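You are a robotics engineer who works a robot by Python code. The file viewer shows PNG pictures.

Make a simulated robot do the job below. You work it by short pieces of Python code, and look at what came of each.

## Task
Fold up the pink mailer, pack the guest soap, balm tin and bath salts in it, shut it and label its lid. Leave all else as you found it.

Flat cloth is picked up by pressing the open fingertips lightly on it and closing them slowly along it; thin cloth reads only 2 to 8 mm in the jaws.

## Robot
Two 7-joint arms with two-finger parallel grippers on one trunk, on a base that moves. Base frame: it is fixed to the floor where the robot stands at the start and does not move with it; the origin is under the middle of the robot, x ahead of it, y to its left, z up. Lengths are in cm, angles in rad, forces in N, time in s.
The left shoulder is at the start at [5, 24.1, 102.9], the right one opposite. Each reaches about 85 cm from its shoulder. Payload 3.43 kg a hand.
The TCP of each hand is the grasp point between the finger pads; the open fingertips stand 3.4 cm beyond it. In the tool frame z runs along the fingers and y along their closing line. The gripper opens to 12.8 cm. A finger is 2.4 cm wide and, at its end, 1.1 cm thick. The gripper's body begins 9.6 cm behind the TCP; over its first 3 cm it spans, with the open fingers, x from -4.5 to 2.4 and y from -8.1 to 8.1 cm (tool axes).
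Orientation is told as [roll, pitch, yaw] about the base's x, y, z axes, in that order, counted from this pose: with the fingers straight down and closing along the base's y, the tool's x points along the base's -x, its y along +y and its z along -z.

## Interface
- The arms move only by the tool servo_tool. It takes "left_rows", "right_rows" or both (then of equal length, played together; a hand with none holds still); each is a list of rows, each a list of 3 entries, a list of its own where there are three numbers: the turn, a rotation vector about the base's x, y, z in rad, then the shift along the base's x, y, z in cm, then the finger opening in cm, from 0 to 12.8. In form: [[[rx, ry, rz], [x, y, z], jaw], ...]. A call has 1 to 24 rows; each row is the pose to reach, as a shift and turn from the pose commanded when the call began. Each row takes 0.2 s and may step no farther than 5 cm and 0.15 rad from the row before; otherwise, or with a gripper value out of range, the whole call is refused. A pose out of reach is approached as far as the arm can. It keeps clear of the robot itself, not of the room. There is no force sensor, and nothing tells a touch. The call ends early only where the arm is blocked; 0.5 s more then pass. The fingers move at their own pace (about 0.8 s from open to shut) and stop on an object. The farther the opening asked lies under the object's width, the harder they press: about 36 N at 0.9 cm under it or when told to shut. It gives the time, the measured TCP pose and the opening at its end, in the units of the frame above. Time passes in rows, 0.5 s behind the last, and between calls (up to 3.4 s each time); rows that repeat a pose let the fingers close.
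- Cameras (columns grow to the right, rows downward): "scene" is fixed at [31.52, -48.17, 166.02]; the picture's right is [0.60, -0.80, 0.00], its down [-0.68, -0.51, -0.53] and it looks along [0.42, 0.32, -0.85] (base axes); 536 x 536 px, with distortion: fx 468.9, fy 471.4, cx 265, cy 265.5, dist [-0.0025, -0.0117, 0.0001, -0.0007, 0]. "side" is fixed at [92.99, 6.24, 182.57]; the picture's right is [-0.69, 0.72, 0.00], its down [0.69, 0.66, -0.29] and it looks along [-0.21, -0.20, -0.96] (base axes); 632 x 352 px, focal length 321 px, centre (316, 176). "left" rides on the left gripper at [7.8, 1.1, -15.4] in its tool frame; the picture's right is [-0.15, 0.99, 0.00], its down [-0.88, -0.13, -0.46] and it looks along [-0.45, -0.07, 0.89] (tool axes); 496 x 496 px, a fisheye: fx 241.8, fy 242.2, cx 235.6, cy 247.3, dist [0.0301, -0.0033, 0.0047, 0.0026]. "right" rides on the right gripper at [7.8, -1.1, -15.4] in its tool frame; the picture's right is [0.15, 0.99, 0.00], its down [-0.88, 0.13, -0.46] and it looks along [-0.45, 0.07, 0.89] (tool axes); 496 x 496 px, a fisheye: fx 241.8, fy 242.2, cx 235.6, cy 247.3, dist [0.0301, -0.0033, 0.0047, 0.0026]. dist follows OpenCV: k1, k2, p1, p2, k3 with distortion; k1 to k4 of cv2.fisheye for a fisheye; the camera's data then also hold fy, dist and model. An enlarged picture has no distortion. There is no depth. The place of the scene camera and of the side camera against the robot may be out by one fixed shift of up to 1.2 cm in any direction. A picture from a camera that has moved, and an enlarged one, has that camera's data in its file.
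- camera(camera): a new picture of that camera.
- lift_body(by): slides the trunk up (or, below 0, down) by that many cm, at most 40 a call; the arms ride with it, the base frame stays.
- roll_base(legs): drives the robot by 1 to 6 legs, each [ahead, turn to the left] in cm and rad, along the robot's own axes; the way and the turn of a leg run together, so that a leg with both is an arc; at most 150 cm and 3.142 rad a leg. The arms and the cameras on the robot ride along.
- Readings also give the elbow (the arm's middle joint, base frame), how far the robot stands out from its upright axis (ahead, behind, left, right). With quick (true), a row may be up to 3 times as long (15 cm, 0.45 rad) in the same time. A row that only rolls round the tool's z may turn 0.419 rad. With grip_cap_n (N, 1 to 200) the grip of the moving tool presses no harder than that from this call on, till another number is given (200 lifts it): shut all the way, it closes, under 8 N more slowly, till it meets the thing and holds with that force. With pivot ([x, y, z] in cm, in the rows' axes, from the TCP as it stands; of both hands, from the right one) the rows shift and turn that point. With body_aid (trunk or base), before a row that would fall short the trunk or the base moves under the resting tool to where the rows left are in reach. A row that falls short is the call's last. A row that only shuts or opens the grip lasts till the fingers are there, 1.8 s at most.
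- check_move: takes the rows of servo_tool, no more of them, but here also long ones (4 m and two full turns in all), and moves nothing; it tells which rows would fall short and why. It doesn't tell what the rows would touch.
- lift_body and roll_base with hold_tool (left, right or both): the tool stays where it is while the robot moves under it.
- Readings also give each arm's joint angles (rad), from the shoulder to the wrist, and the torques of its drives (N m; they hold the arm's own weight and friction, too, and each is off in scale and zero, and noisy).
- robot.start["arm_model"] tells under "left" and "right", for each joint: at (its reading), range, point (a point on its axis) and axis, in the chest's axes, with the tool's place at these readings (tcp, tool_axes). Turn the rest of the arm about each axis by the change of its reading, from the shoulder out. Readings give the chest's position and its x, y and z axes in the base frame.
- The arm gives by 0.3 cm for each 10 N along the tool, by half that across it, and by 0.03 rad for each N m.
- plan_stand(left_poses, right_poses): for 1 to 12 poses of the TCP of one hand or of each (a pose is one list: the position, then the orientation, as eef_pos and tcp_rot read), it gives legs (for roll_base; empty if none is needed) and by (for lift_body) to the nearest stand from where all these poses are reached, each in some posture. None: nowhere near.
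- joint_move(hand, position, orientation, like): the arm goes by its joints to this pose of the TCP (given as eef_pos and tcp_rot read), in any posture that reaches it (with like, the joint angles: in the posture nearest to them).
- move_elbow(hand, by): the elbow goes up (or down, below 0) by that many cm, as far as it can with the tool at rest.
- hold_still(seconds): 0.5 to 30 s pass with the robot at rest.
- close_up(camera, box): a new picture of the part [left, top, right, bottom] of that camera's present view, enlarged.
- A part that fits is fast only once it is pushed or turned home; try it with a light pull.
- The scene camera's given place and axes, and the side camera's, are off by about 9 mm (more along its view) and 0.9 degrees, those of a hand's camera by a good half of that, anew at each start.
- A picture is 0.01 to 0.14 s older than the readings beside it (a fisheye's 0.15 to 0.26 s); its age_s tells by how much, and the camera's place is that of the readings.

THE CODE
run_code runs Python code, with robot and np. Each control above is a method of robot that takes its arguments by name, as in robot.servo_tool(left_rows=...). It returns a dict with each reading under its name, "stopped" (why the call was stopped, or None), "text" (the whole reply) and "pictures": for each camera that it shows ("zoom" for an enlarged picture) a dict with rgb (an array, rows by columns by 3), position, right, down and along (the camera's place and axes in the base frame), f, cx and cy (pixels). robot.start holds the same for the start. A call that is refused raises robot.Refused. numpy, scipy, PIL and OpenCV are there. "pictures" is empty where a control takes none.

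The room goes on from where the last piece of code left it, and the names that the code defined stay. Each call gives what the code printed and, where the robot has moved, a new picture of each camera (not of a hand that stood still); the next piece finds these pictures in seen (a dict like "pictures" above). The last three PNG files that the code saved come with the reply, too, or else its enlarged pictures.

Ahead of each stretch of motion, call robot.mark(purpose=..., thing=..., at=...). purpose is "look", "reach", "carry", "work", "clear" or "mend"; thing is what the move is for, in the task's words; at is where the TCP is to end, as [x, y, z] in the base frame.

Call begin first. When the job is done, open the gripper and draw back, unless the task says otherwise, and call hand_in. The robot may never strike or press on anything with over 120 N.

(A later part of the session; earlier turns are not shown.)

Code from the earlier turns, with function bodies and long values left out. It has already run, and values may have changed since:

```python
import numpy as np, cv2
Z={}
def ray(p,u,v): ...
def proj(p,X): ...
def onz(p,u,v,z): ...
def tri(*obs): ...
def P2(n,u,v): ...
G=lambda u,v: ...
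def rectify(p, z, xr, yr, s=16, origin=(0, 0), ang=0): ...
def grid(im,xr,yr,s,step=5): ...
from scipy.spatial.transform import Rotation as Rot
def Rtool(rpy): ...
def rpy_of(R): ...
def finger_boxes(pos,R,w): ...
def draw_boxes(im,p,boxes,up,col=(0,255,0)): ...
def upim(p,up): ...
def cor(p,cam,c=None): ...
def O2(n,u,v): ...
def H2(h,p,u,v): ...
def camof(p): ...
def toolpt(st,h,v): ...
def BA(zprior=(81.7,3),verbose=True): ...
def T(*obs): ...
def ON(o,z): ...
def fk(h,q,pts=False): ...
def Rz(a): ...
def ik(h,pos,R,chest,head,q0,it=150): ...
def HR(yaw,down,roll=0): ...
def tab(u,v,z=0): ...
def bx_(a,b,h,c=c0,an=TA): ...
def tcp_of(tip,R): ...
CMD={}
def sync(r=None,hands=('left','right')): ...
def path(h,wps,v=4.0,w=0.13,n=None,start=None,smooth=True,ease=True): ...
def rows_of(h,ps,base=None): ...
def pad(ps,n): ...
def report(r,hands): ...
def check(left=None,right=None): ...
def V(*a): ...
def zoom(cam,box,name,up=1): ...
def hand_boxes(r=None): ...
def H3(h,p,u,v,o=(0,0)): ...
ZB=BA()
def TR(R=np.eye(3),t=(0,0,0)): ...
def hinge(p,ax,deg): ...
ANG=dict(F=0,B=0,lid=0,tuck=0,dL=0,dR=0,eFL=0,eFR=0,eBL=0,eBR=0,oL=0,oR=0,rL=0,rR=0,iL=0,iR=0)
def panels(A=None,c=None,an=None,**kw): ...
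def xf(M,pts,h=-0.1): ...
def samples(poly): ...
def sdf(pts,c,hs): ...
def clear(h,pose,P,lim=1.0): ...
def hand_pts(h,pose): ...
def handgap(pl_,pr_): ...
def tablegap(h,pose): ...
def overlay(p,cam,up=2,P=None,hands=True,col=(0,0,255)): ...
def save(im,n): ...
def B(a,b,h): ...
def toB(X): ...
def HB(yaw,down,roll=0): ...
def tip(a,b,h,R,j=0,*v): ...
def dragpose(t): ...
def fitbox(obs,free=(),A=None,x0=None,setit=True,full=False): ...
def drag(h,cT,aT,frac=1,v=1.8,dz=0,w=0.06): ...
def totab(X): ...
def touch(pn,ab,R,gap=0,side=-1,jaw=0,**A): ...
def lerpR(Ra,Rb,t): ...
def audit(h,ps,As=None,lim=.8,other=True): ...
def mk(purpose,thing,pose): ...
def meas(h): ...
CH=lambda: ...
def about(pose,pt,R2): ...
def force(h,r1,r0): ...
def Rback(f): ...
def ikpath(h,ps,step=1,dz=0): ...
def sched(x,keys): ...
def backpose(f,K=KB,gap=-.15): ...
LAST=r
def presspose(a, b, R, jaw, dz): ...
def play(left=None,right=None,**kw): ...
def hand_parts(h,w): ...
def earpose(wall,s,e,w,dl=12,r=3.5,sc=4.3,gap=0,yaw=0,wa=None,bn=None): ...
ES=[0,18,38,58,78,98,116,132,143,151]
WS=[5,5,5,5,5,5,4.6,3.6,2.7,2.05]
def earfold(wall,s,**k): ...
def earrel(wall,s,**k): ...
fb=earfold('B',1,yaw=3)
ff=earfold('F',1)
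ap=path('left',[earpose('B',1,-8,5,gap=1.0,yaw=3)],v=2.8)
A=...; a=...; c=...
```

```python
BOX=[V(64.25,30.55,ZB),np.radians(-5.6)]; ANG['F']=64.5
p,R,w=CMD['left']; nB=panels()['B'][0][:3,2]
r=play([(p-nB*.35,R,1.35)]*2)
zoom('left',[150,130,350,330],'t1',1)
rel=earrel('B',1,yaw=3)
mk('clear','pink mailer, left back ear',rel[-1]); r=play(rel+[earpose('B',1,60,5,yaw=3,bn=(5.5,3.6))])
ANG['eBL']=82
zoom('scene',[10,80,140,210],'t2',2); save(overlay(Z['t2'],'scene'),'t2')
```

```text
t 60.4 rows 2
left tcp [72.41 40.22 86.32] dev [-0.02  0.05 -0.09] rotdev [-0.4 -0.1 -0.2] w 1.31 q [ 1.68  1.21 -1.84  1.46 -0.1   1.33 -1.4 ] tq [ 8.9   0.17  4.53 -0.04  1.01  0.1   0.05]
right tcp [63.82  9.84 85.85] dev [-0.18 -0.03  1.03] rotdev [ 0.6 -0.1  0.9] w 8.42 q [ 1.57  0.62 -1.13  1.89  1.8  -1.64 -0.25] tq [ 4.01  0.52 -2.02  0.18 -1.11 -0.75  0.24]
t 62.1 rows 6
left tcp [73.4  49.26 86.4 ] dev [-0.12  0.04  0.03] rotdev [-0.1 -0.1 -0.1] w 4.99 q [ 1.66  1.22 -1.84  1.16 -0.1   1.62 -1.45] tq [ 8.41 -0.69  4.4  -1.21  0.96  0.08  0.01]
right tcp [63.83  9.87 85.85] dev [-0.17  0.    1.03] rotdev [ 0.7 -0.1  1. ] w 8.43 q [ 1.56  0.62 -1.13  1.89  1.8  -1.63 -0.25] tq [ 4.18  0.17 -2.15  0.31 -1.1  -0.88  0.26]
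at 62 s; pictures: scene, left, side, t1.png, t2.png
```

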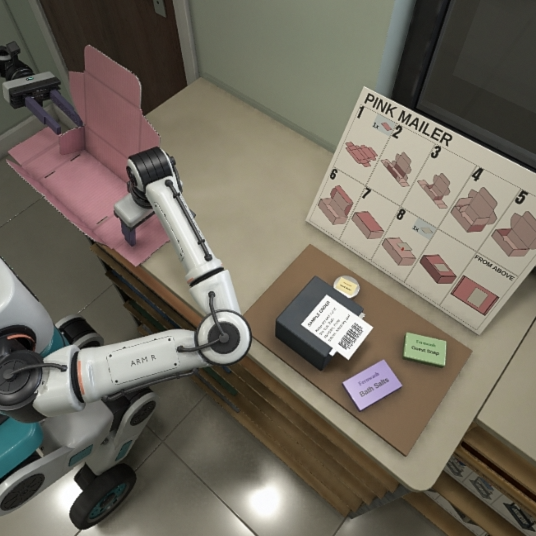

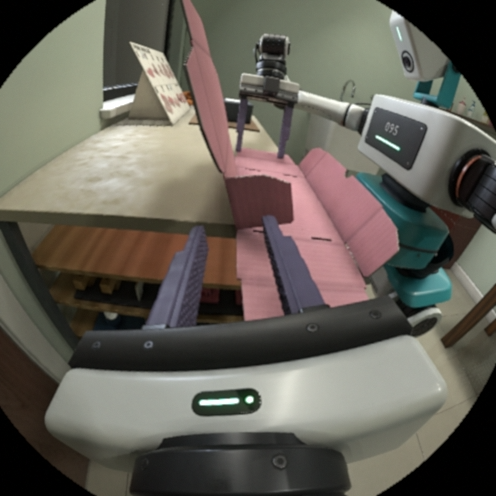

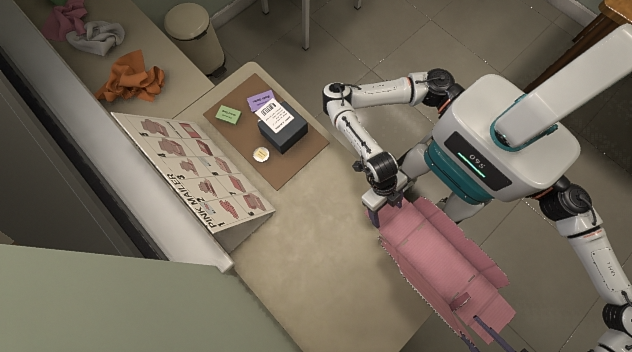

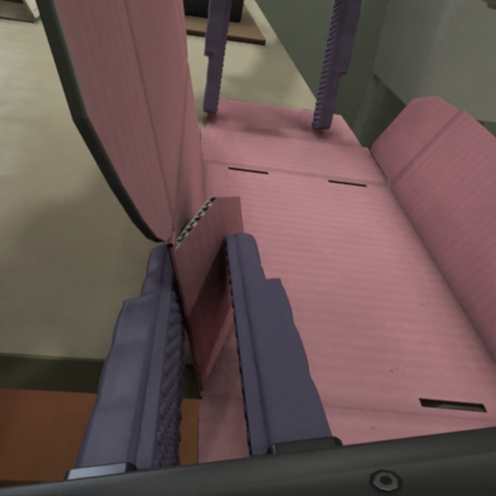

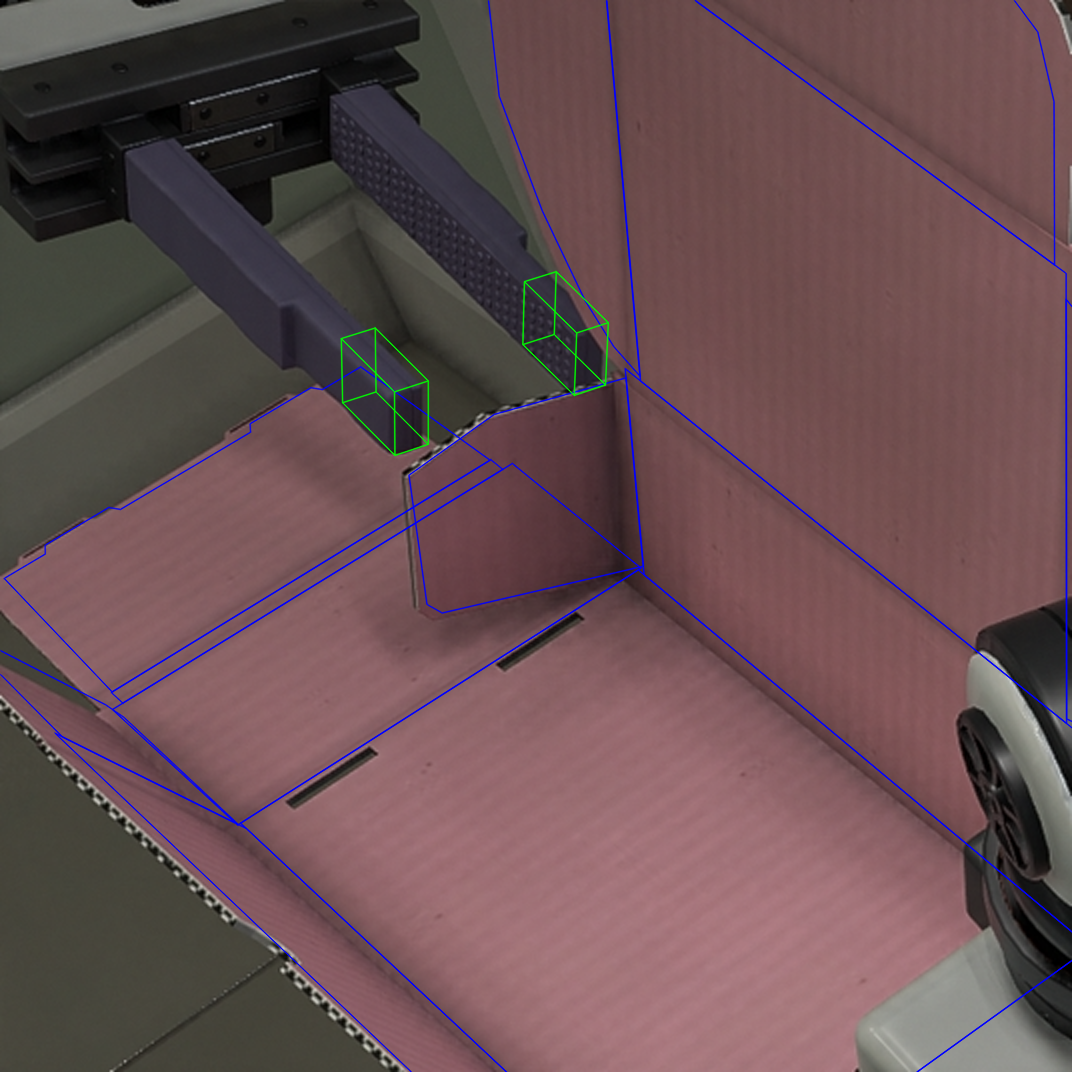

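```python
zoom('side',[370,195,530,352],'w',2); zoom('left',[190,110,430,330],'t1',2)
```

```text
at 62 s; pictures: w.png, t1.png
```

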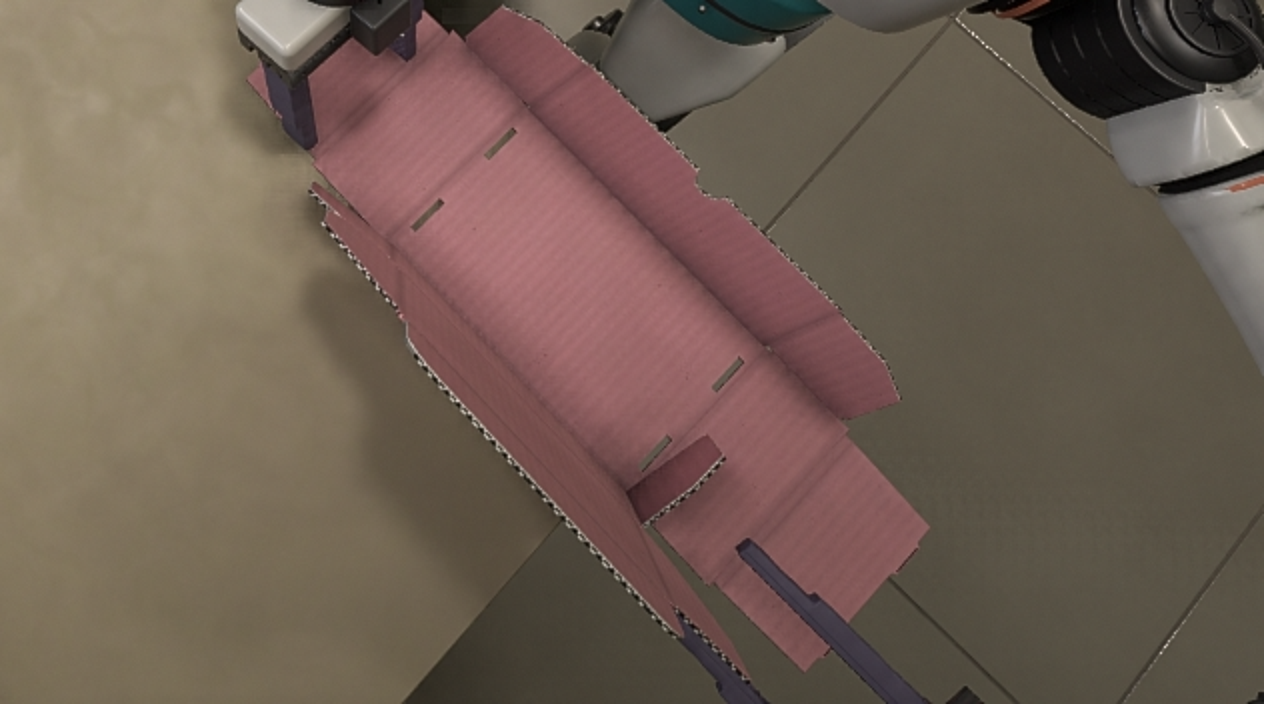

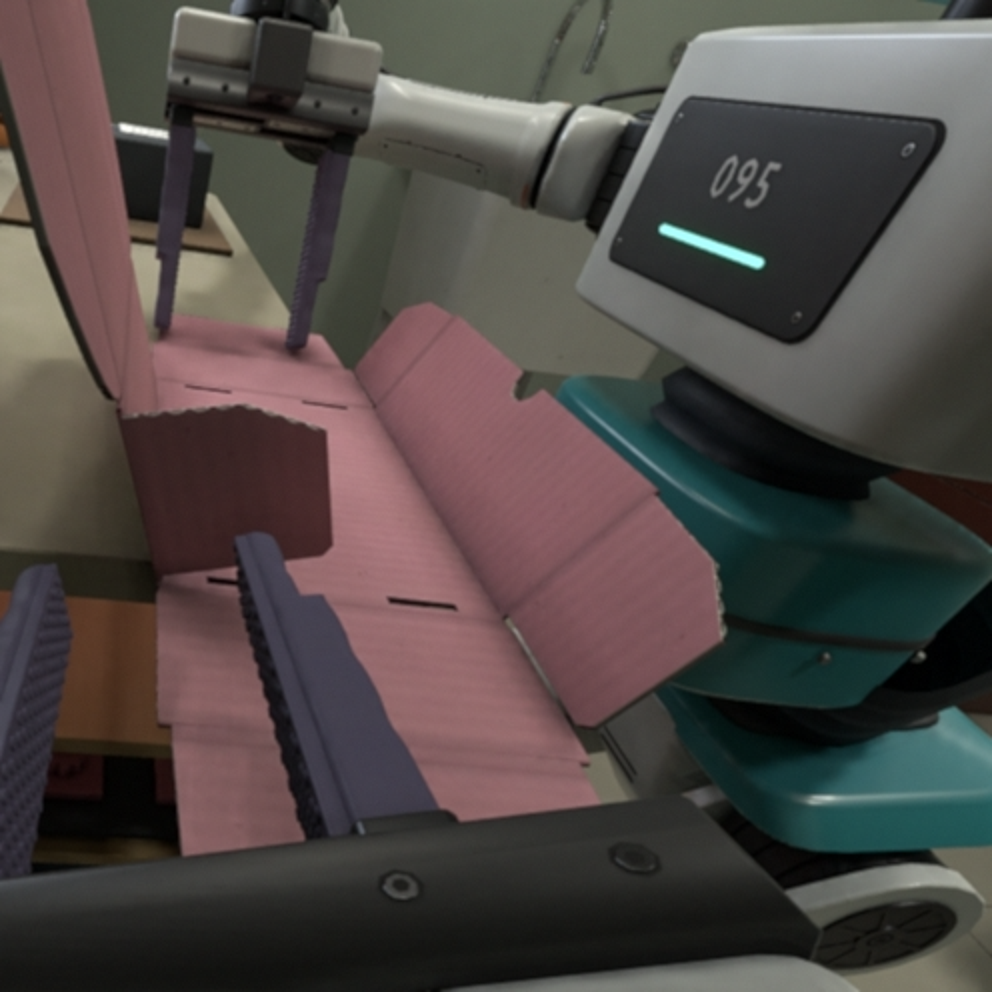

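```python
_=fitbox([('base',(-3.6,-10.15),O2('w',501,143)),('base',(3.6,-10.15),O2('w',427,215)),('base',(-3.6,10.15),O2('w',728,374)),('iL',(-6.3,25.05),O2('w',930,527)),('iL',(6.3,25.05),O2('w',806,671)),('eFL',(-11.9,17,-.1),O2('w',900,398)),('eFR',(-11.9,-17,-.1),O2('w',506,8)),
('eBL',(11.9,17,-.1),O2('w',724,458)),('eBL',(13.55,10.5,-.1),O2('w',647,525)),('dL',(24.35,15.75,-.1),O2('w',748,679)),
('eBL',(11.9,17,-.2),O2('t1',326,431)),('eBL',(13.55,10.5,-.2),O2('t1',126,418)),('F',(-13.8,10.5,0),O2('t1',656,491)),('eFL',(-11.9,17,0),O2('t1',720,636)),('oL',(-7,17.65),O2('t1',589,764)),('oL',(7,17.65),O2('t1',158,724)),('base',(-3.6,10.15),O2('t1',422,603)),
('eBL',(11.9,17,-.1),O2('t2',405,473)),('base',(-3.6,10.15),O2('t2',332,777)),('base',(3.6,10.15),O2('t2',541,642))],['B','eBL','F','lid','eFL','oL'])
ES=[0,18,38,58,78,98,116,132,145,156,163]; WS=[5,5,5,5,5,5,4.6,3.6,2.6,1.8,1.3]
ff=earfold('F',1)
p,R,_=CMD['left']
e0=earpose('F',1,-6,5,gap=.8); e1=earpose('F',1,0,5,bn=(8.4,-1.2))
ap=path('left',[(p+Rz(BOX[1])@V(-7,3.6,.6),lerpR(R,e0[1],.35),5),e1,e0],v=3.8)
audit('left',ap,lim=.9,other=False); ikpath('left',ap+ff,3)
```

```text
box [63.9  30.73 82.28] yaw -4.66  {'B': np.float64(70.9), 'eBL': np.float64(85.6), 'F': np.float64(62.9), 'lid': np.float64(-1.3), 'eFL': np.float64(0.4), 'oL': np.float64(-3.4)} res [0.15 0.15 0.13 0.19 0.24 0.19 0.23 0.15 0.33 0.3  0.23 0.25 0.38 0.2
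 0.29 0.28 0.26 0.18 0.02 0.07]
0 [ 6.2 17.2  3.7] []  
1 [ 2.9 19.1  4. ] []  
2 [-0.6 19.5  3.9] []  
3 [-4.8 19.3  3.1] []  
4 [-8.9 19.1  2.1] []  
5 [-11.8  18.9   1.2] []  
6 [-12.8  16.9   0.9] []  
7 [-12.9  14.6   0.8] []  
left ik err,margin [(0.0, 0.38), (0.0, 0.45), (0.0, 0.53), (0.0, 0.56), (0.0, 0.53), (0.0, 0.42), (0.0, 0.37)] last q [ 1.33  1.81 -1.53  2.15 -0.17  1.1  -2.18] elbow [29. 75. 96.]
at 62 s; pictures: none, as the robot has not moved
```

```python
mk('reach','pink mailer, left front ear',ap[-1]); r=play(ap)
mk('work','pink mailer, left front ear',ff[-1]); r=play(ff+[ff[-1]])
zoom('left',[150,130,350,330],'t1',1)
```

```text
t 64.2 rows 8
left tcp [52.18 49.68 83.62] dev [-0.04 -0.01 -0.08] rotdev [-0.2 -0.3 -0. ] w 4.99 q [ 1.72  2.03 -1.9   2.   -0.31  1.45 -2.18] tq [-0.7  -0.47  3.75  0.27  1.02 -0.04  0.04]
right tcp [63.84  9.87 85.85] dev [-0.16  0.    1.03] rotdev [ 0.6 -0.1  0.9] w 8.43 q [ 1.57  0.63 -1.15  1.89  1.81 -1.63 -0.25] tq [ 4.85  0.4  -2.08  0.53 -1.09 -0.78  0.24]
t 66.7 rows 12
left tcp [56.42 41.42 86.12] dev [-0.08  0.16 -0.11] rotdev [-0.2 -0.3  0.2] w 1.34 q [ 1.71  1.83 -1.85  2.14 -0.27  1.13 -2.08] tq [ 1.48 -0.98  3.33  0.69  0.9  -0.26  0.  ]
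right tcp [63.86  9.87 85.85] dev [-0.14  0.    1.03] rotdev [ 0.7 -0.1  0.5] w 8.43 q [ 1.57  0.63 -1.15  1.89  1.81 -1.63 -0.24] tq [ 4.6   0.3  -2.    0.45 -1.   -0.83  0.08]
at 67 s; pictures: scene, left, side, t1.png
```

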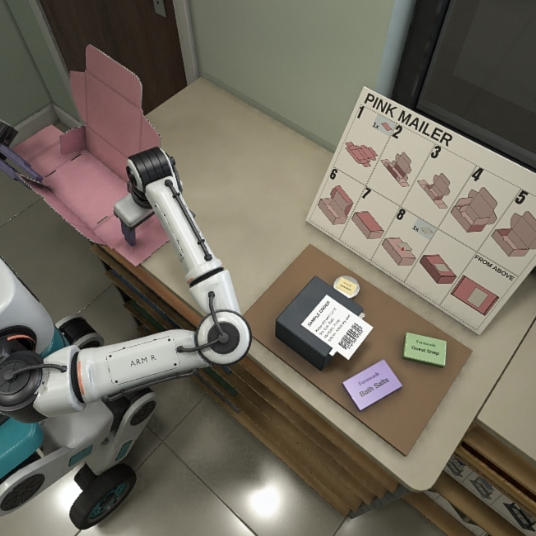

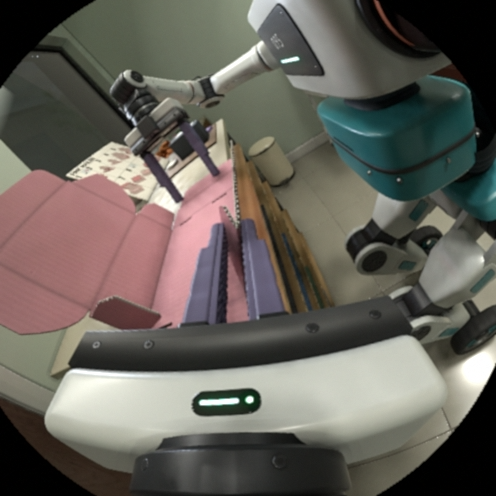

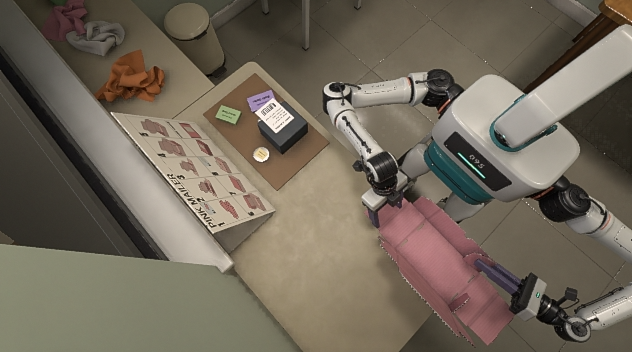

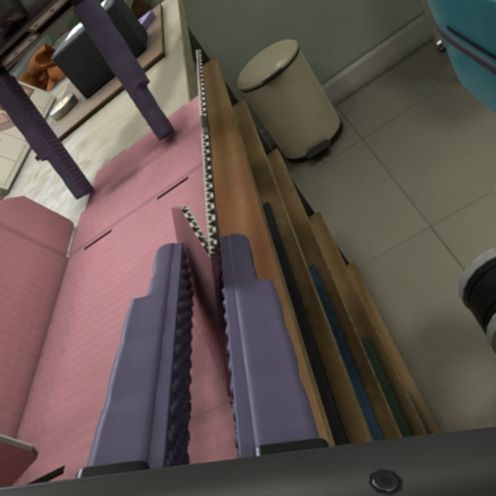

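```python
rel=earrel('F',1)[:4]+[earpose('F',1,60,4.5,bn=(4.6,3.0))]
ANG.update(eFL=83,eBL=83,B=71.5,F=63.5,lid=-1)
RG=HB(-70,0,90)
s0=rel[-1]
gp=path('left',[tip(-10.6,17.2,1.6,lerpR(s0[1],RG,.5),3.2),tip(-10.2,16.6,-.45,lerpR(s0[1],RG,.93),3),tip(-5,16.2,-.45,RG,3),tip(.2,16,-.3,RG,3)],v=3,w=.145,start=s0)
audit('left',rel[-2:]+gp,lim=.8,other=False); ikpath('left',gp,3)
```

```text
0 [-7.6 12.1  3.5] [(0.69, 'tip-', 'eFL')]  
1 [-8.3 15.1  3.1] []  
2 [-8.6 15.4  3. ] []  
3 [-9.1 15.8  2.9] []  
4 [-9.5 16.2  2.7] []  
5 [-9.9 16.5  2.5] []  
6 [-10.2  16.8   2.3] []  
7 [-10.4  17.    2.1] []  
8 [-10.6  17.1   1.9] []  
9 [-10.6  17.2   1.6] []  
10 [-10.6  17.2   1.4] []  
11 [-10.5  17.2   1. ] []  
12 [-10.5  17.1   0.6] []  
13 [-10.4  17.    0.2] []  
14 [-10.4  16.9  -0.2] []  
15 [-10.3  16.7  -0.4] []  
16 [-10.   16.6  -0.5] []  
17 [-7.1 16.3 -0.5] []  
18 [-3.9 16.1 -0.4] []  
19 [-1.1 16.  -0.3] [(0.8, 'fing-', 'iL')]  
20 [ 0.2 16.  -0.3] [(0.75, 'fing-', 'iL')]  
left ik err,margin [(0.0, 0.58), (0.0, 0.54), (0.0, 0.53), (0.0, 0.56), (0.0, 0.6), (0.0, 0.6), (0.0, 0.74)] last q [ 0.7   1.73 -1.24  1.77  0.25  1.21 -0.59] elbow [33. 75. 98.]
at 67 s; pictures: none, as the robot has not moved
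```

```python
mk('clear','pink mailer, left front ear',rel[-1]); r=play(rel)
gp=[(p,R,3.4) for p,R,w in gp]
mk('reach','pink mailer, left side wall',gp[-1]); r=play(gp)
zoom('side',[370,195,530,352],'w',2); save(overlay(Z['w'],'side'),'w')
zoom('scene',[0,85,150,235],'t2',2); save(overlay(Z['t2'],'scene'),'t2')
```

```text
t 68.4 rows 5
left tcp [56.67 49.79 85.96] dev [-0.12 -0.01 -0.06] rotdev [-0.2  0.1 -0.2] w 4.56 q [ 1.73  1.88 -1.83  1.89 -0.26  1.43 -2.11] tq [ 1.59 -1.41  4.11  0.24  1.02 -0.19  0.05]
right tcp [64.02  9.74 85.9 ] dev [ 0.02 -0.13  1.08] rotdev [ 0.7 -0.   0.4] w 8.43 q [ 1.58  0.63 -1.14  1.89  1.81 -1.63 -0.24] tq [ 4.12  0.36 -1.98  0.66 -0.98 -1.01 -0.04]
t 72.6 rows 19
left tcp [64.69 49.92 81.87] dev [ 0.19 -0.02 -0.11] rotdev [ 0.   0.1 -0.1] w 3.44 q [ 1.28  1.71 -1.75  1.77  0.14  1.19 -0.49] tq [ 3.32  4.97  4.24  0.09  0.93  0.26 -0.08]
right tcp [64.02  9.74 85.9 ] dev [ 0.02 -0.13  1.08] rotdev [ 0.7 -0.   0.3] w 8.43 q [ 1.57  0.63 -1.15  1.89  1.81 -1.62 -0.24] tq [ 4.11 -0.12 -2.06  0.69 -0.97 -0.95 -0.06]
at 73 s; pictures: scene, left, side, w.png, t2.png
```

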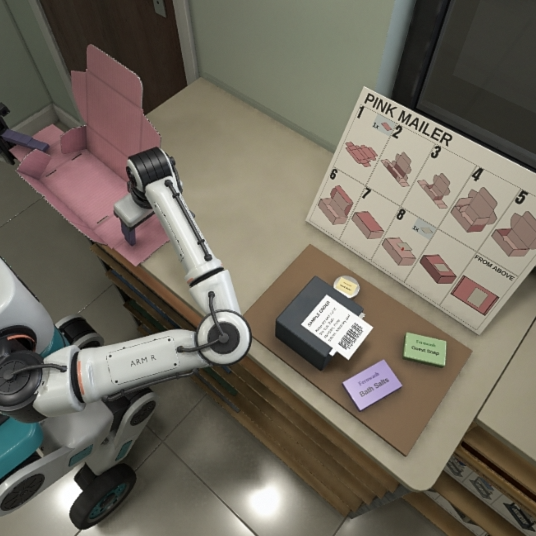

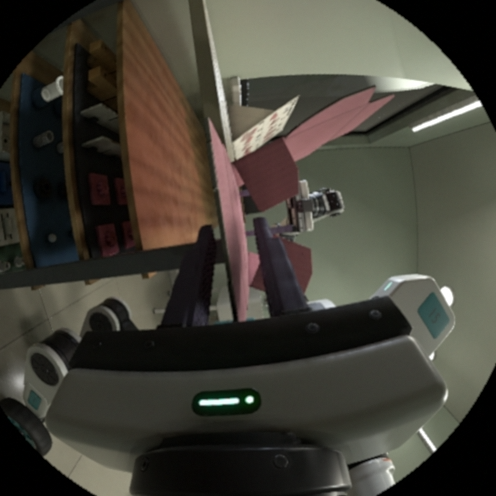

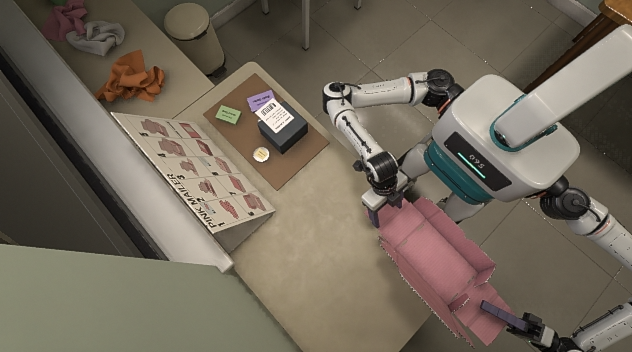

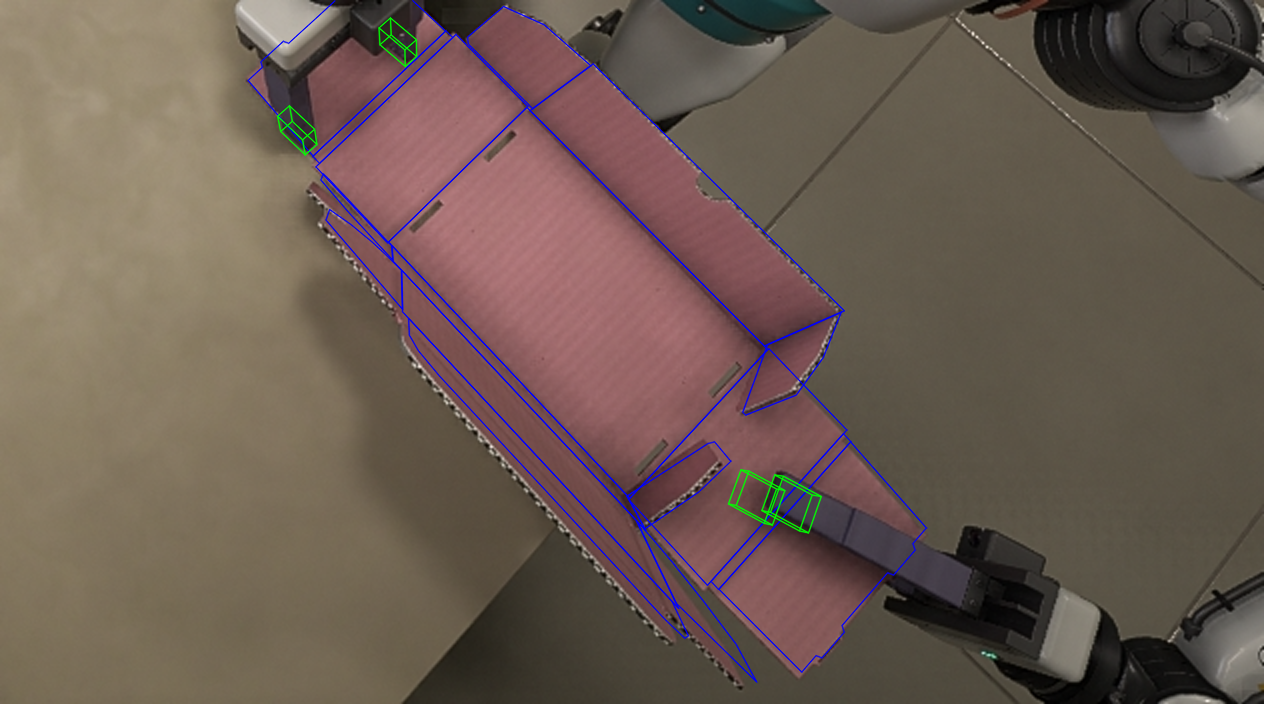

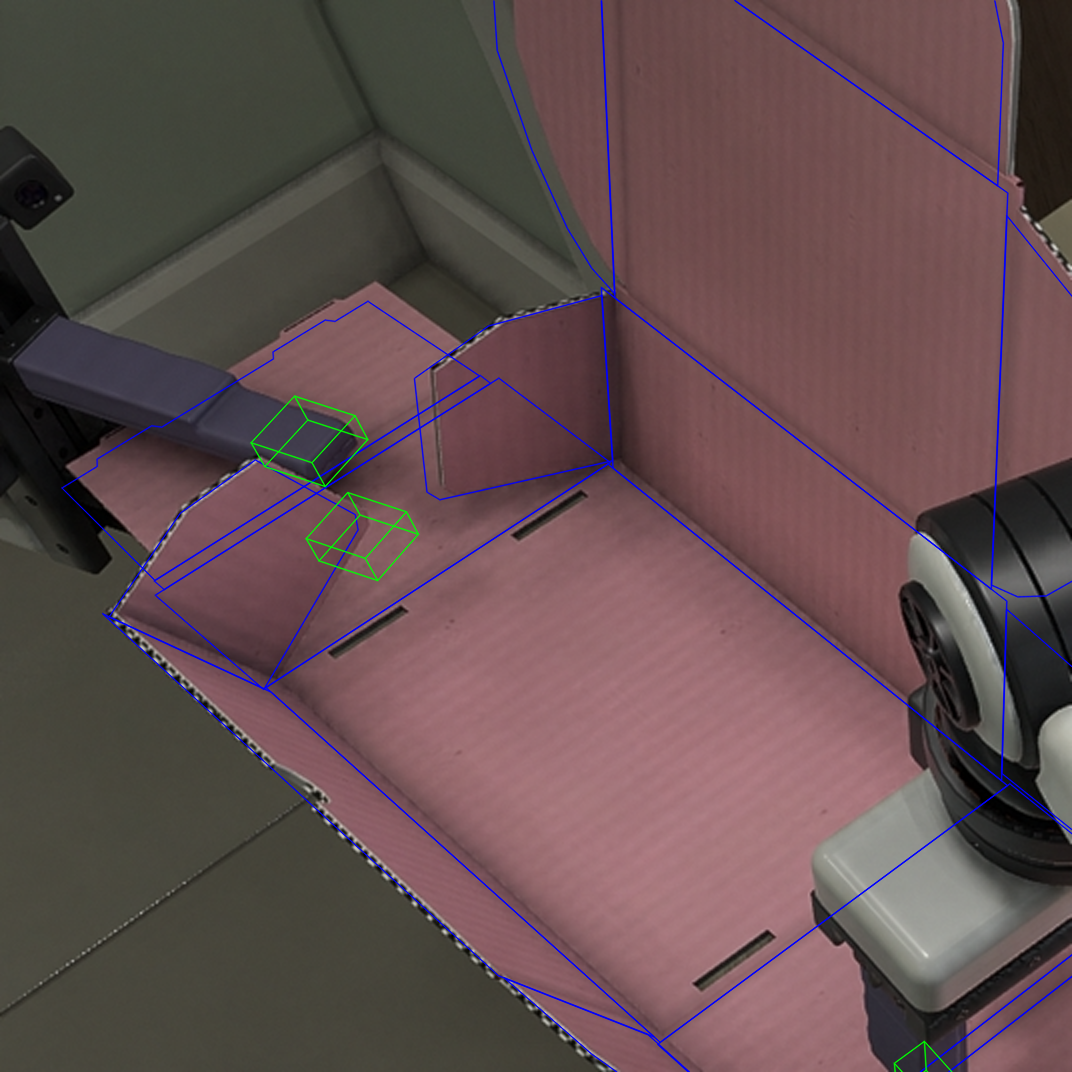

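```python
_=fitbox([('base',(-3.6,-10.15),O2('w',499,146)),('base',(3.6,-10.15),O2('w',426,216)),('base',(-3.6,10.15),O2('w',725,379)),('base',(3.6,10.15),O2('w',651,457)),('base',(-3.6,10.15),O2('t2',369,632)),('base',(3.6,10.15),O2('t2',550,516)),('base',(-3.6,-10.15),O2('t2',735,961)),
 ('eBL',(11.9,17,-.1),O2('w',720,461)),('eBL',(11.9,17,-.1),O2('t2',433,370)),('eBL',(13.55,10.5,-.1),O2('t2',603,293)),('dL',(24.35,15.75,-.1),O2('w',741,686)),('eFL',(-11.9,17,-.1),O2('t2',255,459)),('F',(-13.8,10.5,-.1),O2('t2',112,612)),('F',(-13.8,10.5,-.1),O2('w',841,312)),('eBR',(11.9,-17,-.1),O2('w',309,190))],['B','F','eBL','eFL','lid','eBR'])
def T4(pose): return TR(pose[1],pose[0])
p,R,_=CMD['left']; g0=(p+V(0,0,.2),R,0)
REL=np.linalg.inv(panels(oL=0)['oL'][0])@T4(g0)
def Gpose(c,an,th,lift=0,j=0):
    M=panels(c=c+V(0,0,lift),an=an,oL=th)['oL'][0]@REL; return (M[:3,3],M[:3,:3],j)
cA,aA=BOX[0].copy(),BOX[1]; cB=tab(10,-13.2,ZB); aB=np.radians(-3)
ths=[0,2,6,12,19,27,35,43,51,59,67,75,82,88,92]
fr=np.clip(np.arange(len(ths))/9,0,1); fr=fr*fr*(3-2*fr)
states=[(cA+(cB-cA)*f,aA+(aB-aA)*f,t) for f,t in zip(fr,ths)]+[(cB,aB,t) for t in (90,83,75,67,59,53,51)]
gl=[Gpose(c,a,t,lift=.2*min(1,t/6,1) if i<18 else .05) for i,(c,a,t) in enumerate(states)]
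ikpath('left',gl,3)
old=BOX; BOX=[cB,aB]; ANG['oL']=51
eF0=earpose('F',-1,0,5,bn=(9.0,-1.3),dl=17)
p,R,j=CMD['right']; up=(p+V(0,0,3.2),R,j)
Rmid=HB(75,50,90)
cands=[]
for ro in (90,-90):
    Rm=HB(90,48,ro); q,e,P_,mg=ik('right',B(-5,-25,9),Rm,*CH(),LAST['right_joint angles']); print(ro,e,mg,q)
q,e,P_,mg=ik('right',eF0[0],eF0[1],*CH(),[1.5,1.3,-1.6,2,0,-1,1.5]); print(e,mg,q,P_[3],P_[5])
BOX=old; ANG['oL']=0
```

```text
box [64.16 30.65 82.28] yaw -5.16  {'B': np.float64(71.1), 'F': np.float64(61.5), 'eBL': np.float64(85.5), 'eFL': np.float64(83.3), 'lid': np.float64(-2.2), 'eBR': np.float64(-7.8)} res [0.05 0.04 0.06 0.05 0.06 0.08 0.07 0.11 0.22 0.36 0.15 0.12 0.13 0.05
 0.08]
left ik err,margin [(0.0, 0.74), (0.0, 0.63), (0.0, 0.45), (0.0, 0.37), (0.0, 0.3), (0.0, 0.33), (0.0, 0.37), (0.0, 0.39)] last q [ 1.73  1.51 -1.34  2.13 -1.1   1.18  0.81] elbow [38. 74. 96.]
90 2.202753382537679e-14 0.5194650773673584 [ 1.46  1.06 -0.96  1.92  2.17 -1.49  0.94]
-90 2.6720630467690986e-14 0.4430730653547805 [ 1.33  1.   -0.79  1.92  2.11 -1.56 -2.15]
4.627014012991854e-14 0.07821730555697393 [ 1.23  1.6  -1.43  2.35  2.78 -0.7   1.12] [ 24.82 -35.21  94.93] [ 49.41 -18.6   90.12]
at 73 s; pictures: none, as the robot has not moved
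```

```python
old=BOX; BOX=[cB,aB]; ANG['oL']=51
DL=22
eF0=earpose('F',-1,0,5,bn=(9.0,-1.3),dl=DL)
p,R,j=CMD['right']; up=(p+V(0,0,3.2),R,j)
Rm=HB(85,48,80); mid=tip(-5,-21.5,7,Rm,6)
fF=earfold('F',-1,dl=DL); fB=earfold('B',-1,dl=DL,yaw=-3)
RE=HB(90,12,180)
seq=[up,mid,eF0,fF[0],fF[4],fF[-1],earpose('F',-1,60,4.5,bn=(4.6,3.0),dl=DL),earpose('B',-1,0,5,bn=(8.4,-1.2),dl=DL),fB[0],fB[4],fB[-1],earpose('B',-1,60,5,bn=(5.5,3.6),dl=DL),tip(0,-10,9,RE,10),tip(0,-9,6.2,RE,2)]
r=robot.check_move(right_rows=rows_of('right',seq)); print(r['text'])
q=np.array(LAST['right_joint angles'])
for s in seq:
    q,e,P_,mg=ik('right',s[0],s[1],*CH(),q,it=80); print(round(e,1),round(mg,2),q,P_[3].round(0),P_[5].round(0))
BOX=old; ANG['oL']=0
```

```text
right hand would fall short: row 8, 9, 10, 11, 12, 13 (row 8: joint 7 at its end (1 is at the shoulder); short by 3.0 cm and 0.768 rad; another posture of the arm reaches the last pose; with body_aid the robot looks for a place from which the rows are in reach)
0.0 0.5 [ 1.81  0.66 -1.37  1.85  1.96 -1.51 -0.28] [ 50. -24. 102.] [ 63.   2. 110.]
0.0 0.53 [ 1.59  1.09 -1.1   1.98  2.17 -1.38  0.86] [ 40. -32.  96.] [ 59. -13. 109.]
0.0 0.11 [ 1.24  1.63 -1.37  2.4   2.64 -0.66  1.31] [ 24. -35.  95.] [ 48. -18.  92.]
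0.0 0.06 [ 0.94  1.45 -1.02  2.45  2.35 -0.55  1.65] [ 29. -35.  93.] [ 49. -13.  92.]
0.0 0.18 [ 0.91  1.19 -0.85  2.34  2.04 -0.67  2.02] [ 35. -33.  88.] [ 54. -10.  95.]
0.0 0.15 [ 1.07  1.02 -1.03  2.36  1.73 -0.6   2.33] [ 40. -31.  87.] [53. -5. 94.]
0.0 0.18 [ 0.62  1.25 -0.55  2.34  2.15 -0.75  1.88] [ 32. -34.  87.] [ 53. -14.  94.]
0.0 0.37 [ 1.21  0.51 -0.76  0.94  2.14 -1.64  2.2 ] [ 52. -21.  87.] [ 81. -19.  94.]
0.0 0.52 [ 1.15  0.52 -0.74  1.13  2.1  -1.49  2.32] [ 51. -21.  85.] [ 79. -15.  94.]
0.0 0.54 [ 1.12  0.61 -0.8   1.42  2.15 -1.33  2.47] [ 49. -23.  85.] [ 75. -12.  95.]
0.0 0.49 [ 1.16  0.52 -0.88  1.42  2.11 -1.23  2.51] [ 51. -21.  85.] [76. -6. 95.]
0.0 0.53 [ 1.14  0.62 -0.77  1.29  2.19 -1.48  2.36] [ 49. -23.  85.] [ 77. -16.  95.]
0.0 0.64 [ 0.92  0.73 -0.62  1.85  2.13 -1.1   2.36] [ 45. -26.  82.] [ 66. -11.  97.]
0.0 0.66 [ 0.85  0.7  -0.62  1.86  2.08 -1.08  2.32] [ 44. -25.  80.] [ 66. -10.  94.]
at 73 s; pictures: scene, side
```

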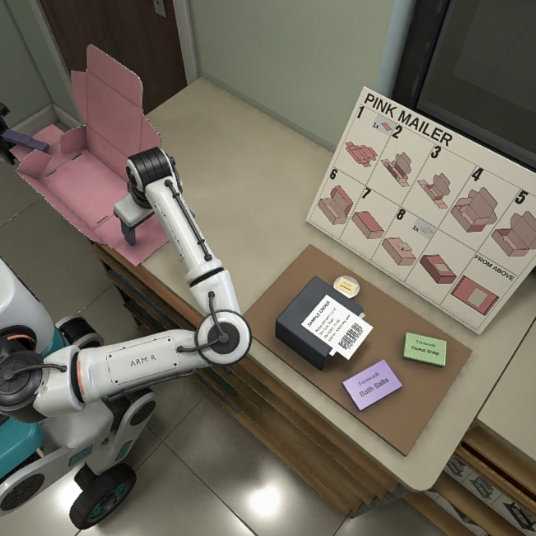

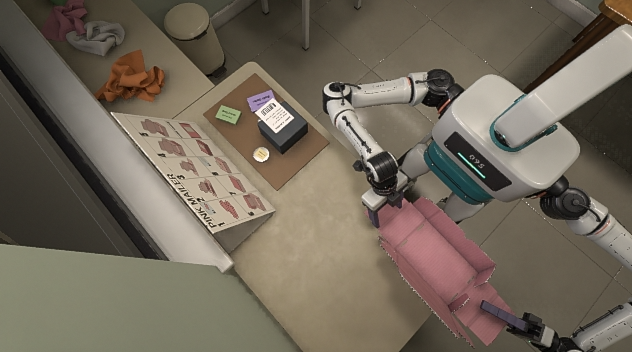

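```python
_ep=earpose
def earpose(wall,s,e,w,flip=False,**k):
    p,R,w=_ep(wall,s,e,w,**k); return (p,R@Rz(np.pi) if flip else R,w)
old=BOX; BOX=[cB,aB]; ANG['oL']=51
kw=dict(dl=31,flip=True,r=3.0)
eF0=earpose('F',-1,0,5,bn=(8.8,-1.3),**kw)
fF=earfold('F',-1,**kw); fB=earfold('B',-1,**kw)
RE=HB(90,90,0)
seq=[up,eF0,fF[0],fF[4],fF[-1],earpose('F',-1,60,4.5,bn=(4.6,3.0),**kw),earpose('B',-1,0,5,bn=(8.4,-1.2),**kw),fB[0],fB[4],fB[-1],earpose('B',-1,60,5,bn=(5.5,3.6),**kw),tip(0,-11,9,RE,10),tip(0,-11,5.2,RE,2)]
q=np.array(LAST['right_joint angles']); ch,hd=CH()
for s in seq:
    q,e,P_,mg=ik('right',s[0],s[1],ch+V(0,0,14),hd,q,it=80); print(round(e,1),round(mg,2),q,P_[3].round(0),P_[5].round(0))
audit('right',fF,[dict(eFR=e) for e in ES],lim=.5,other=False)
audit('right',fB,[dict(eBR=e,eFR=83) for e in ES],lim=.5,other=False)
BOX=old; ANG['oL']=0
ikpath('left',gl,3,14)
```

```text
0.0 0.54 [ 1.47  0.7  -1.41  1.98  1.63 -1.35 -0.28] [ 50. -25. 107.] [ 63.   2. 110.]
0.0 0.16 [ 0.54  1.49 -1.11  2.35  2.26 -0.39 -1.88] [ 27. -35. 106.] [ 47. -16.  95.]
0.0 0.12 [ 0.52  1.32 -1.05  2.39  1.73 -0.4  -1.34] [ 29. -34. 101.] [ 48. -11.  95.]
0.0 0.2 [ 0.61  1.13 -0.97  2.32  1.57 -0.56 -1.09] [ 34. -32.  98.] [52. -9. 98.]
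0.0 0.19 [ 0.66  0.93 -1.04  2.32  1.22 -0.63 -0.77] [ 37. -29.  94.] [52. -3. 97.]
0.0 0.2 [ 0.49  1.24 -0.86  2.32  1.77 -0.55 -1.31] [ 31. -33.  99.] [ 51. -12.  97.]
0.0 0.37 [ 1.11  0.42 -0.83  0.76  1.96 -1.64 -1.2 ] [ 52. -18.  97.] [ 82. -17.  97.]
0.0 0.44 [ 1.07  0.38 -0.81  0.87  1.92 -1.57 -1.11] [ 52. -17.  96.] [ 82. -13.  97.]
0.0 0.54 [ 0.96  0.48 -0.79  1.23  1.92 -1.46 -0.91] [ 49. -19.  94.] [ 77. -10.  99.]
0.0 0.61 [ 0.98  0.37 -0.82  1.21  1.86 -1.4  -0.85] [ 51. -16.  94.] [78. -4. 98.]
0.0 0.48 [ 0.97  0.53 -0.78  1.17  1.97 -1.53 -0.98] [ 49. -21.  95.] [ 78. -14.  98.]
0.0 0.43 [ 1.86  0.25 -1.64  1.58  1.85 -1.58 -0.3 ] [ 55. -13. 118.] [ 67.  15. 118.]
0.0 0.48 [ 1.79  0.26 -1.67  1.61  1.78 -1.53 -0.28] [ 56. -13. 115.] [ 67.  15. 114.]
0 [-11.5 -14.8   0.8] [(-0.05, 'tip-', 'eFR')] (1.34, 'tip-') 
1 [-10.4 -14.8   1.4] [(-0.04, 'tip-', 'eFR')]  
2 [ -9.2 -14.3   2.1] [(-0.01, 'tip-', 'eFR')] (1.0, 'tip+') 
3 [ -8.1 -13.4   2.6] [(-0.1, 'tip-', 'eFR')] (0.8, 'tip+') 
4 [ -7.4 -12.    3. ] [(-0.06, 'tip-', 'eFR')] (0.68, 'tip+') 
5 [ -7.2 -10.5   3.2] [(-0.07, 'tip-', 'eFR')] (0.79, 'tip+') 
6 [-7.2 -9.2  3.2] [(-0.08, 'tip-', 'eFR')] (0.9, 'tip+') 
7 [-7.2 -8.2  3.2] [(-0.01, 'tip-', 'eFR'), (0.36, 'tip+', 'F'), (0.36, 'tip+', 'eFR')] (1.15, 'tip+') 
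8 [-7.3 -7.4  3.1] [(-0.03, 'fing+', 'F'), (-0.03, 'fing+', 'eFR'), (-0.03, 'tip+', 'F'), (-0.03, 'tip+', 'eFR')] (1.33, 'tip+') 
9 [-7.5 -6.9  3. ] [(-0.16, 'fing+', 'F'), (-0.16, 'fing+', 'eFR'), (-0.16, 'tip+', 'F'), (-0.16, 'tip+', 'eFR')] (1.4, 'tip+') 
10 [-7.7 -6.6  2.9] [(-0.18, 'fing+', 'F'), (-0.18, 'fing+', 'eFR'), (-0.18, 'tip+', 'F'), (-0.18, 'tip+', 'eFR')] (1.4, 'tip+') 
0 [ 11.3 -14.8   1.6] [(-0.05, 'tip+', 'eBR')] (-0.32, 'tip-') 
1 [ 10.1 -14.8   2. ] [(-0.04, 'tip+', 'eBR')] (0.09, 'tip-') 
2 [  8.8 -14.3   2.4] [(-0.03, 'tip+', 'eBR')] (0.54, 'tip-') 
3 [  7.7 -13.4   2.8] [(-0.1, 'tip+', 'eBR')] (0.93, 'tip-') 
4 [  6.9 -12.    3.1] [(-0.09, 'tip+', 'eBR')] (1.2, 'tip-') 
5 [  6.7 -10.5   3.2] [(-0.1, 'tip+', 'eBR')] (1.28, 'tip-') 
6 [ 6.6 -9.2  3.2] [(-0.11, 'tip+', 'eBR')] (1.35, 'tip-') 
7 [ 6.6 -8.2  3.2] [(-0.01, 'tip+', 'eBR'), (0.36, 'tip-', 'B'), (0.36, 'tip-', 'eBR')]  
8 [ 6.7 -7.4  3.1] [(-0.06, 'tip+', 'eBR'), (-0.03, 'fing-', 'B'), (-0.03, 'fing-', 'eBR'), (-0.03, 'tip-', 'B')]  
9 [ 7.  -6.9  3. ] [(-0.16, 'fing-', 'B'), (-0.16, 'fing-', 'eBR'), (-0.16, 'tip-', 'B'), (-0.16, 'tip-', 'eBR')]  
10 [ 7.2 -6.6  3. ] [(-0.18, 'fing-', 'B'), (-0.18, 'fing-', 'eBR'), (-0.18, 'tip-', 'B'), (-0.18, 'tip-', 'eBR')]  
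left ik err,margin [(0.0, 0.71), (0.0, 0.83), (0.0, 0.49), (0.0, 0.26), (0.0, 0.2), (0.0, 0.22), (0.0, 0.22), (0.0, 0.32)] last q [ 1.21  1.57 -1.32  2.19 -1.28  0.79  0.64] elbow [ 36.  74. 109.]
at 73 s; pictures: none, as the robot has not moved
```

```python
robot.mark(purpose='reach',thing='pink mailer, left side wall',at=[float(x) for x in g0[0]])
r=robot.lift_body(by=14,hold_tool='both'); LAST=r; report(r,('left','right')); print(r['stopped'],r['chest position'])
r=play([g0]*3)
p,R,j=CMD['right']
old=BOX; BOX=[cB,aB]; ANG['oL']=51
kw=dict(dl=31,flip=True,r=3.8)
eF0=earpose('F',-1,0,3,bn=(8.8,-1.2),**kw)
pr=path('right',[(p+V(0,0,3.4),R,j,1.4),tip(-7,-20.5,5.5,lerpR(R,eF0[1],.5),5),eF0],v=2.5,w=.08)
BOX=old; ANG['oL']=0
print(len(pr),len(gl))
gl2=[g0]*2+gl[1:]
n=max(len(gl2),len(pr))
for i in range(n):
    c,a,t=states[max(0,i-1)]; P=panels(c=c,an=a,oL=t); pr_=pad(pr,n)[i]
    print(i,t,[x for x in clear('left',gl2[i],P,.5) if x[2] not in('oL','iL','rL')][:3],tablegap('left',gl2[i])[0],clear('right',pr_,P,1.0)[:2])
check(gl2,pr)
```

```text
left tcp [64.65 49.95 81.83] dev [ 0.15  0.01 -0.15] rotdev [ 0.   0.1 -0.1] w 3.44 q [ 1.11  1.42 -2.    1.47  0.35  1.31 -0.93] tq [ 5.23  6.47  3.04 -0.05  0.53  0.65  0.02]
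right tcp [64.02  9.75 85.9 ] dev [ 0.02 -0.12  1.08] rotdev [ 0.6 -0.   0.3] w 8.43 q [ 1.32  0.69 -1.3   1.98  1.54 -1.4  -0.3 ] tq [ 4.73  1.68 -1.44 -0.13 -1.21 -0.75 -0.02]
None [23.67, 20.29, 108.56]
t 76.1 rows 3
left tcp [64.55 49.93 82.05] dev [ 0.05 -0.01 -0.13] rotdev [-0.1  0.  -0.1] w 0.25 q [ 1.11  1.43 -2.    1.48  0.35  1.31 -0.93] tq [ 4.4   5.79  2.64 -0.41  0.55  0.69 -0.04]
right tcp [64.02  9.75 85.9 ] dev [ 0.02 -0.12  1.08] rotdev [ 0.6 -0.   0.3] w 8.43 q [ 1.32  0.69 -1.3   1.98  1.54 -1.4  -0.3 ] tq [ 4.17  1.45 -1.64 -0.37 -1.24 -0.72 -0.07]
15 22
0 0 [] 7.14 [(-0.14, 'tip-', 'iR'), (-0.06, 'tip+', 'iR')]
1 0 [] 7.14 []
2 2 [] 6.99 []
3 6 [] 6.58 []
4 12 [] 5.97 []
5 19 [] 5.28 []
6 27 [] 4.63 []
7 35 [] 4.07 []
8 43 [] 3.77 []
9 51 [] 3.78 []
10 59 [] 4.04 []
11 67 [] 4.38 []
12 75 [] 4.71 []
13 82 [] 4.96 []
14 88 [] 5.12 []
15 92 [] 5.12 []
16 90 [] 5.17 []
17 83 [] 4.99 []
18 75 [] 4.71 []
19 67 [] 4.23 []
20 59 [] 3.9 []
21 53 [] 3.66 []
22 51 [] 3.58 []
23 rows: every row is in reach
at 76 s; pictures: scene, left, side
```

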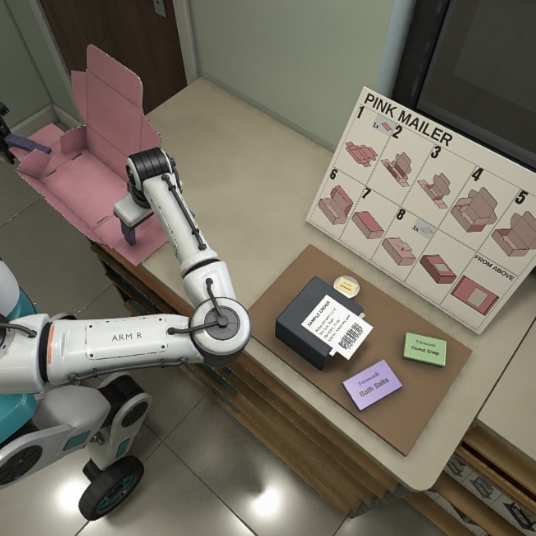

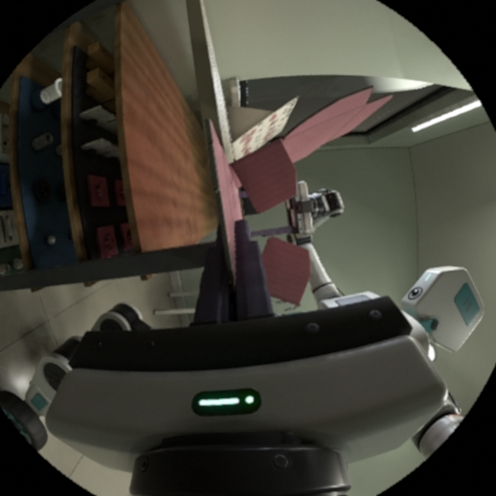

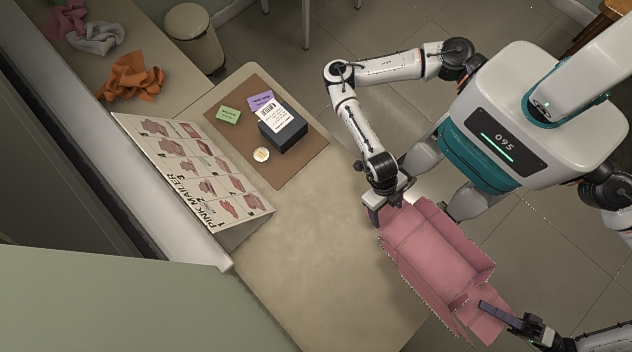

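```python
mk('work','pink mailer, left side wall',gl2[15]); r=play(gl2[:16],pad(pr,16)[:16])
BOX=[cB.copy(),aB]; ANG.update(oL=92,eBL=91,eFL=91)
zoom('scene',[0,70,200,270],'t2',2); save(overlay(Z['t2'],'scene'),'t2')
zoom('side',[340,175,520,352],'w',2); save(overlay(Z['w'],'side'),'w')
```

```text
t 80.0 rows 16
left tcp [67.05 36.47 90.64] dev [-0.03  0.09 -0.18] rotdev [-0.1 -0.5 -0.2] w 0.25 q [ 1.64  0.93 -1.5   2.29 -1.82  1.6   1.38] tq [ 7.43  1.19  3.17 -0.64 -0.15 -0.28 -0.05]
right tcp [54.46  4.24 85.46] dev [ 0.09 -0.04 -0.05] rotdev [-0.1  0.3 -0.3] w 3.04 q [ 0.83  1.51 -1.35  2.36  2.27 -0.41 -1.84] tq [ 4.62  4.49  4.23  3.67  0.43  0.09 -0.13]
at 80 s; pictures: scene, right, left, side, t2.png, w.png
```

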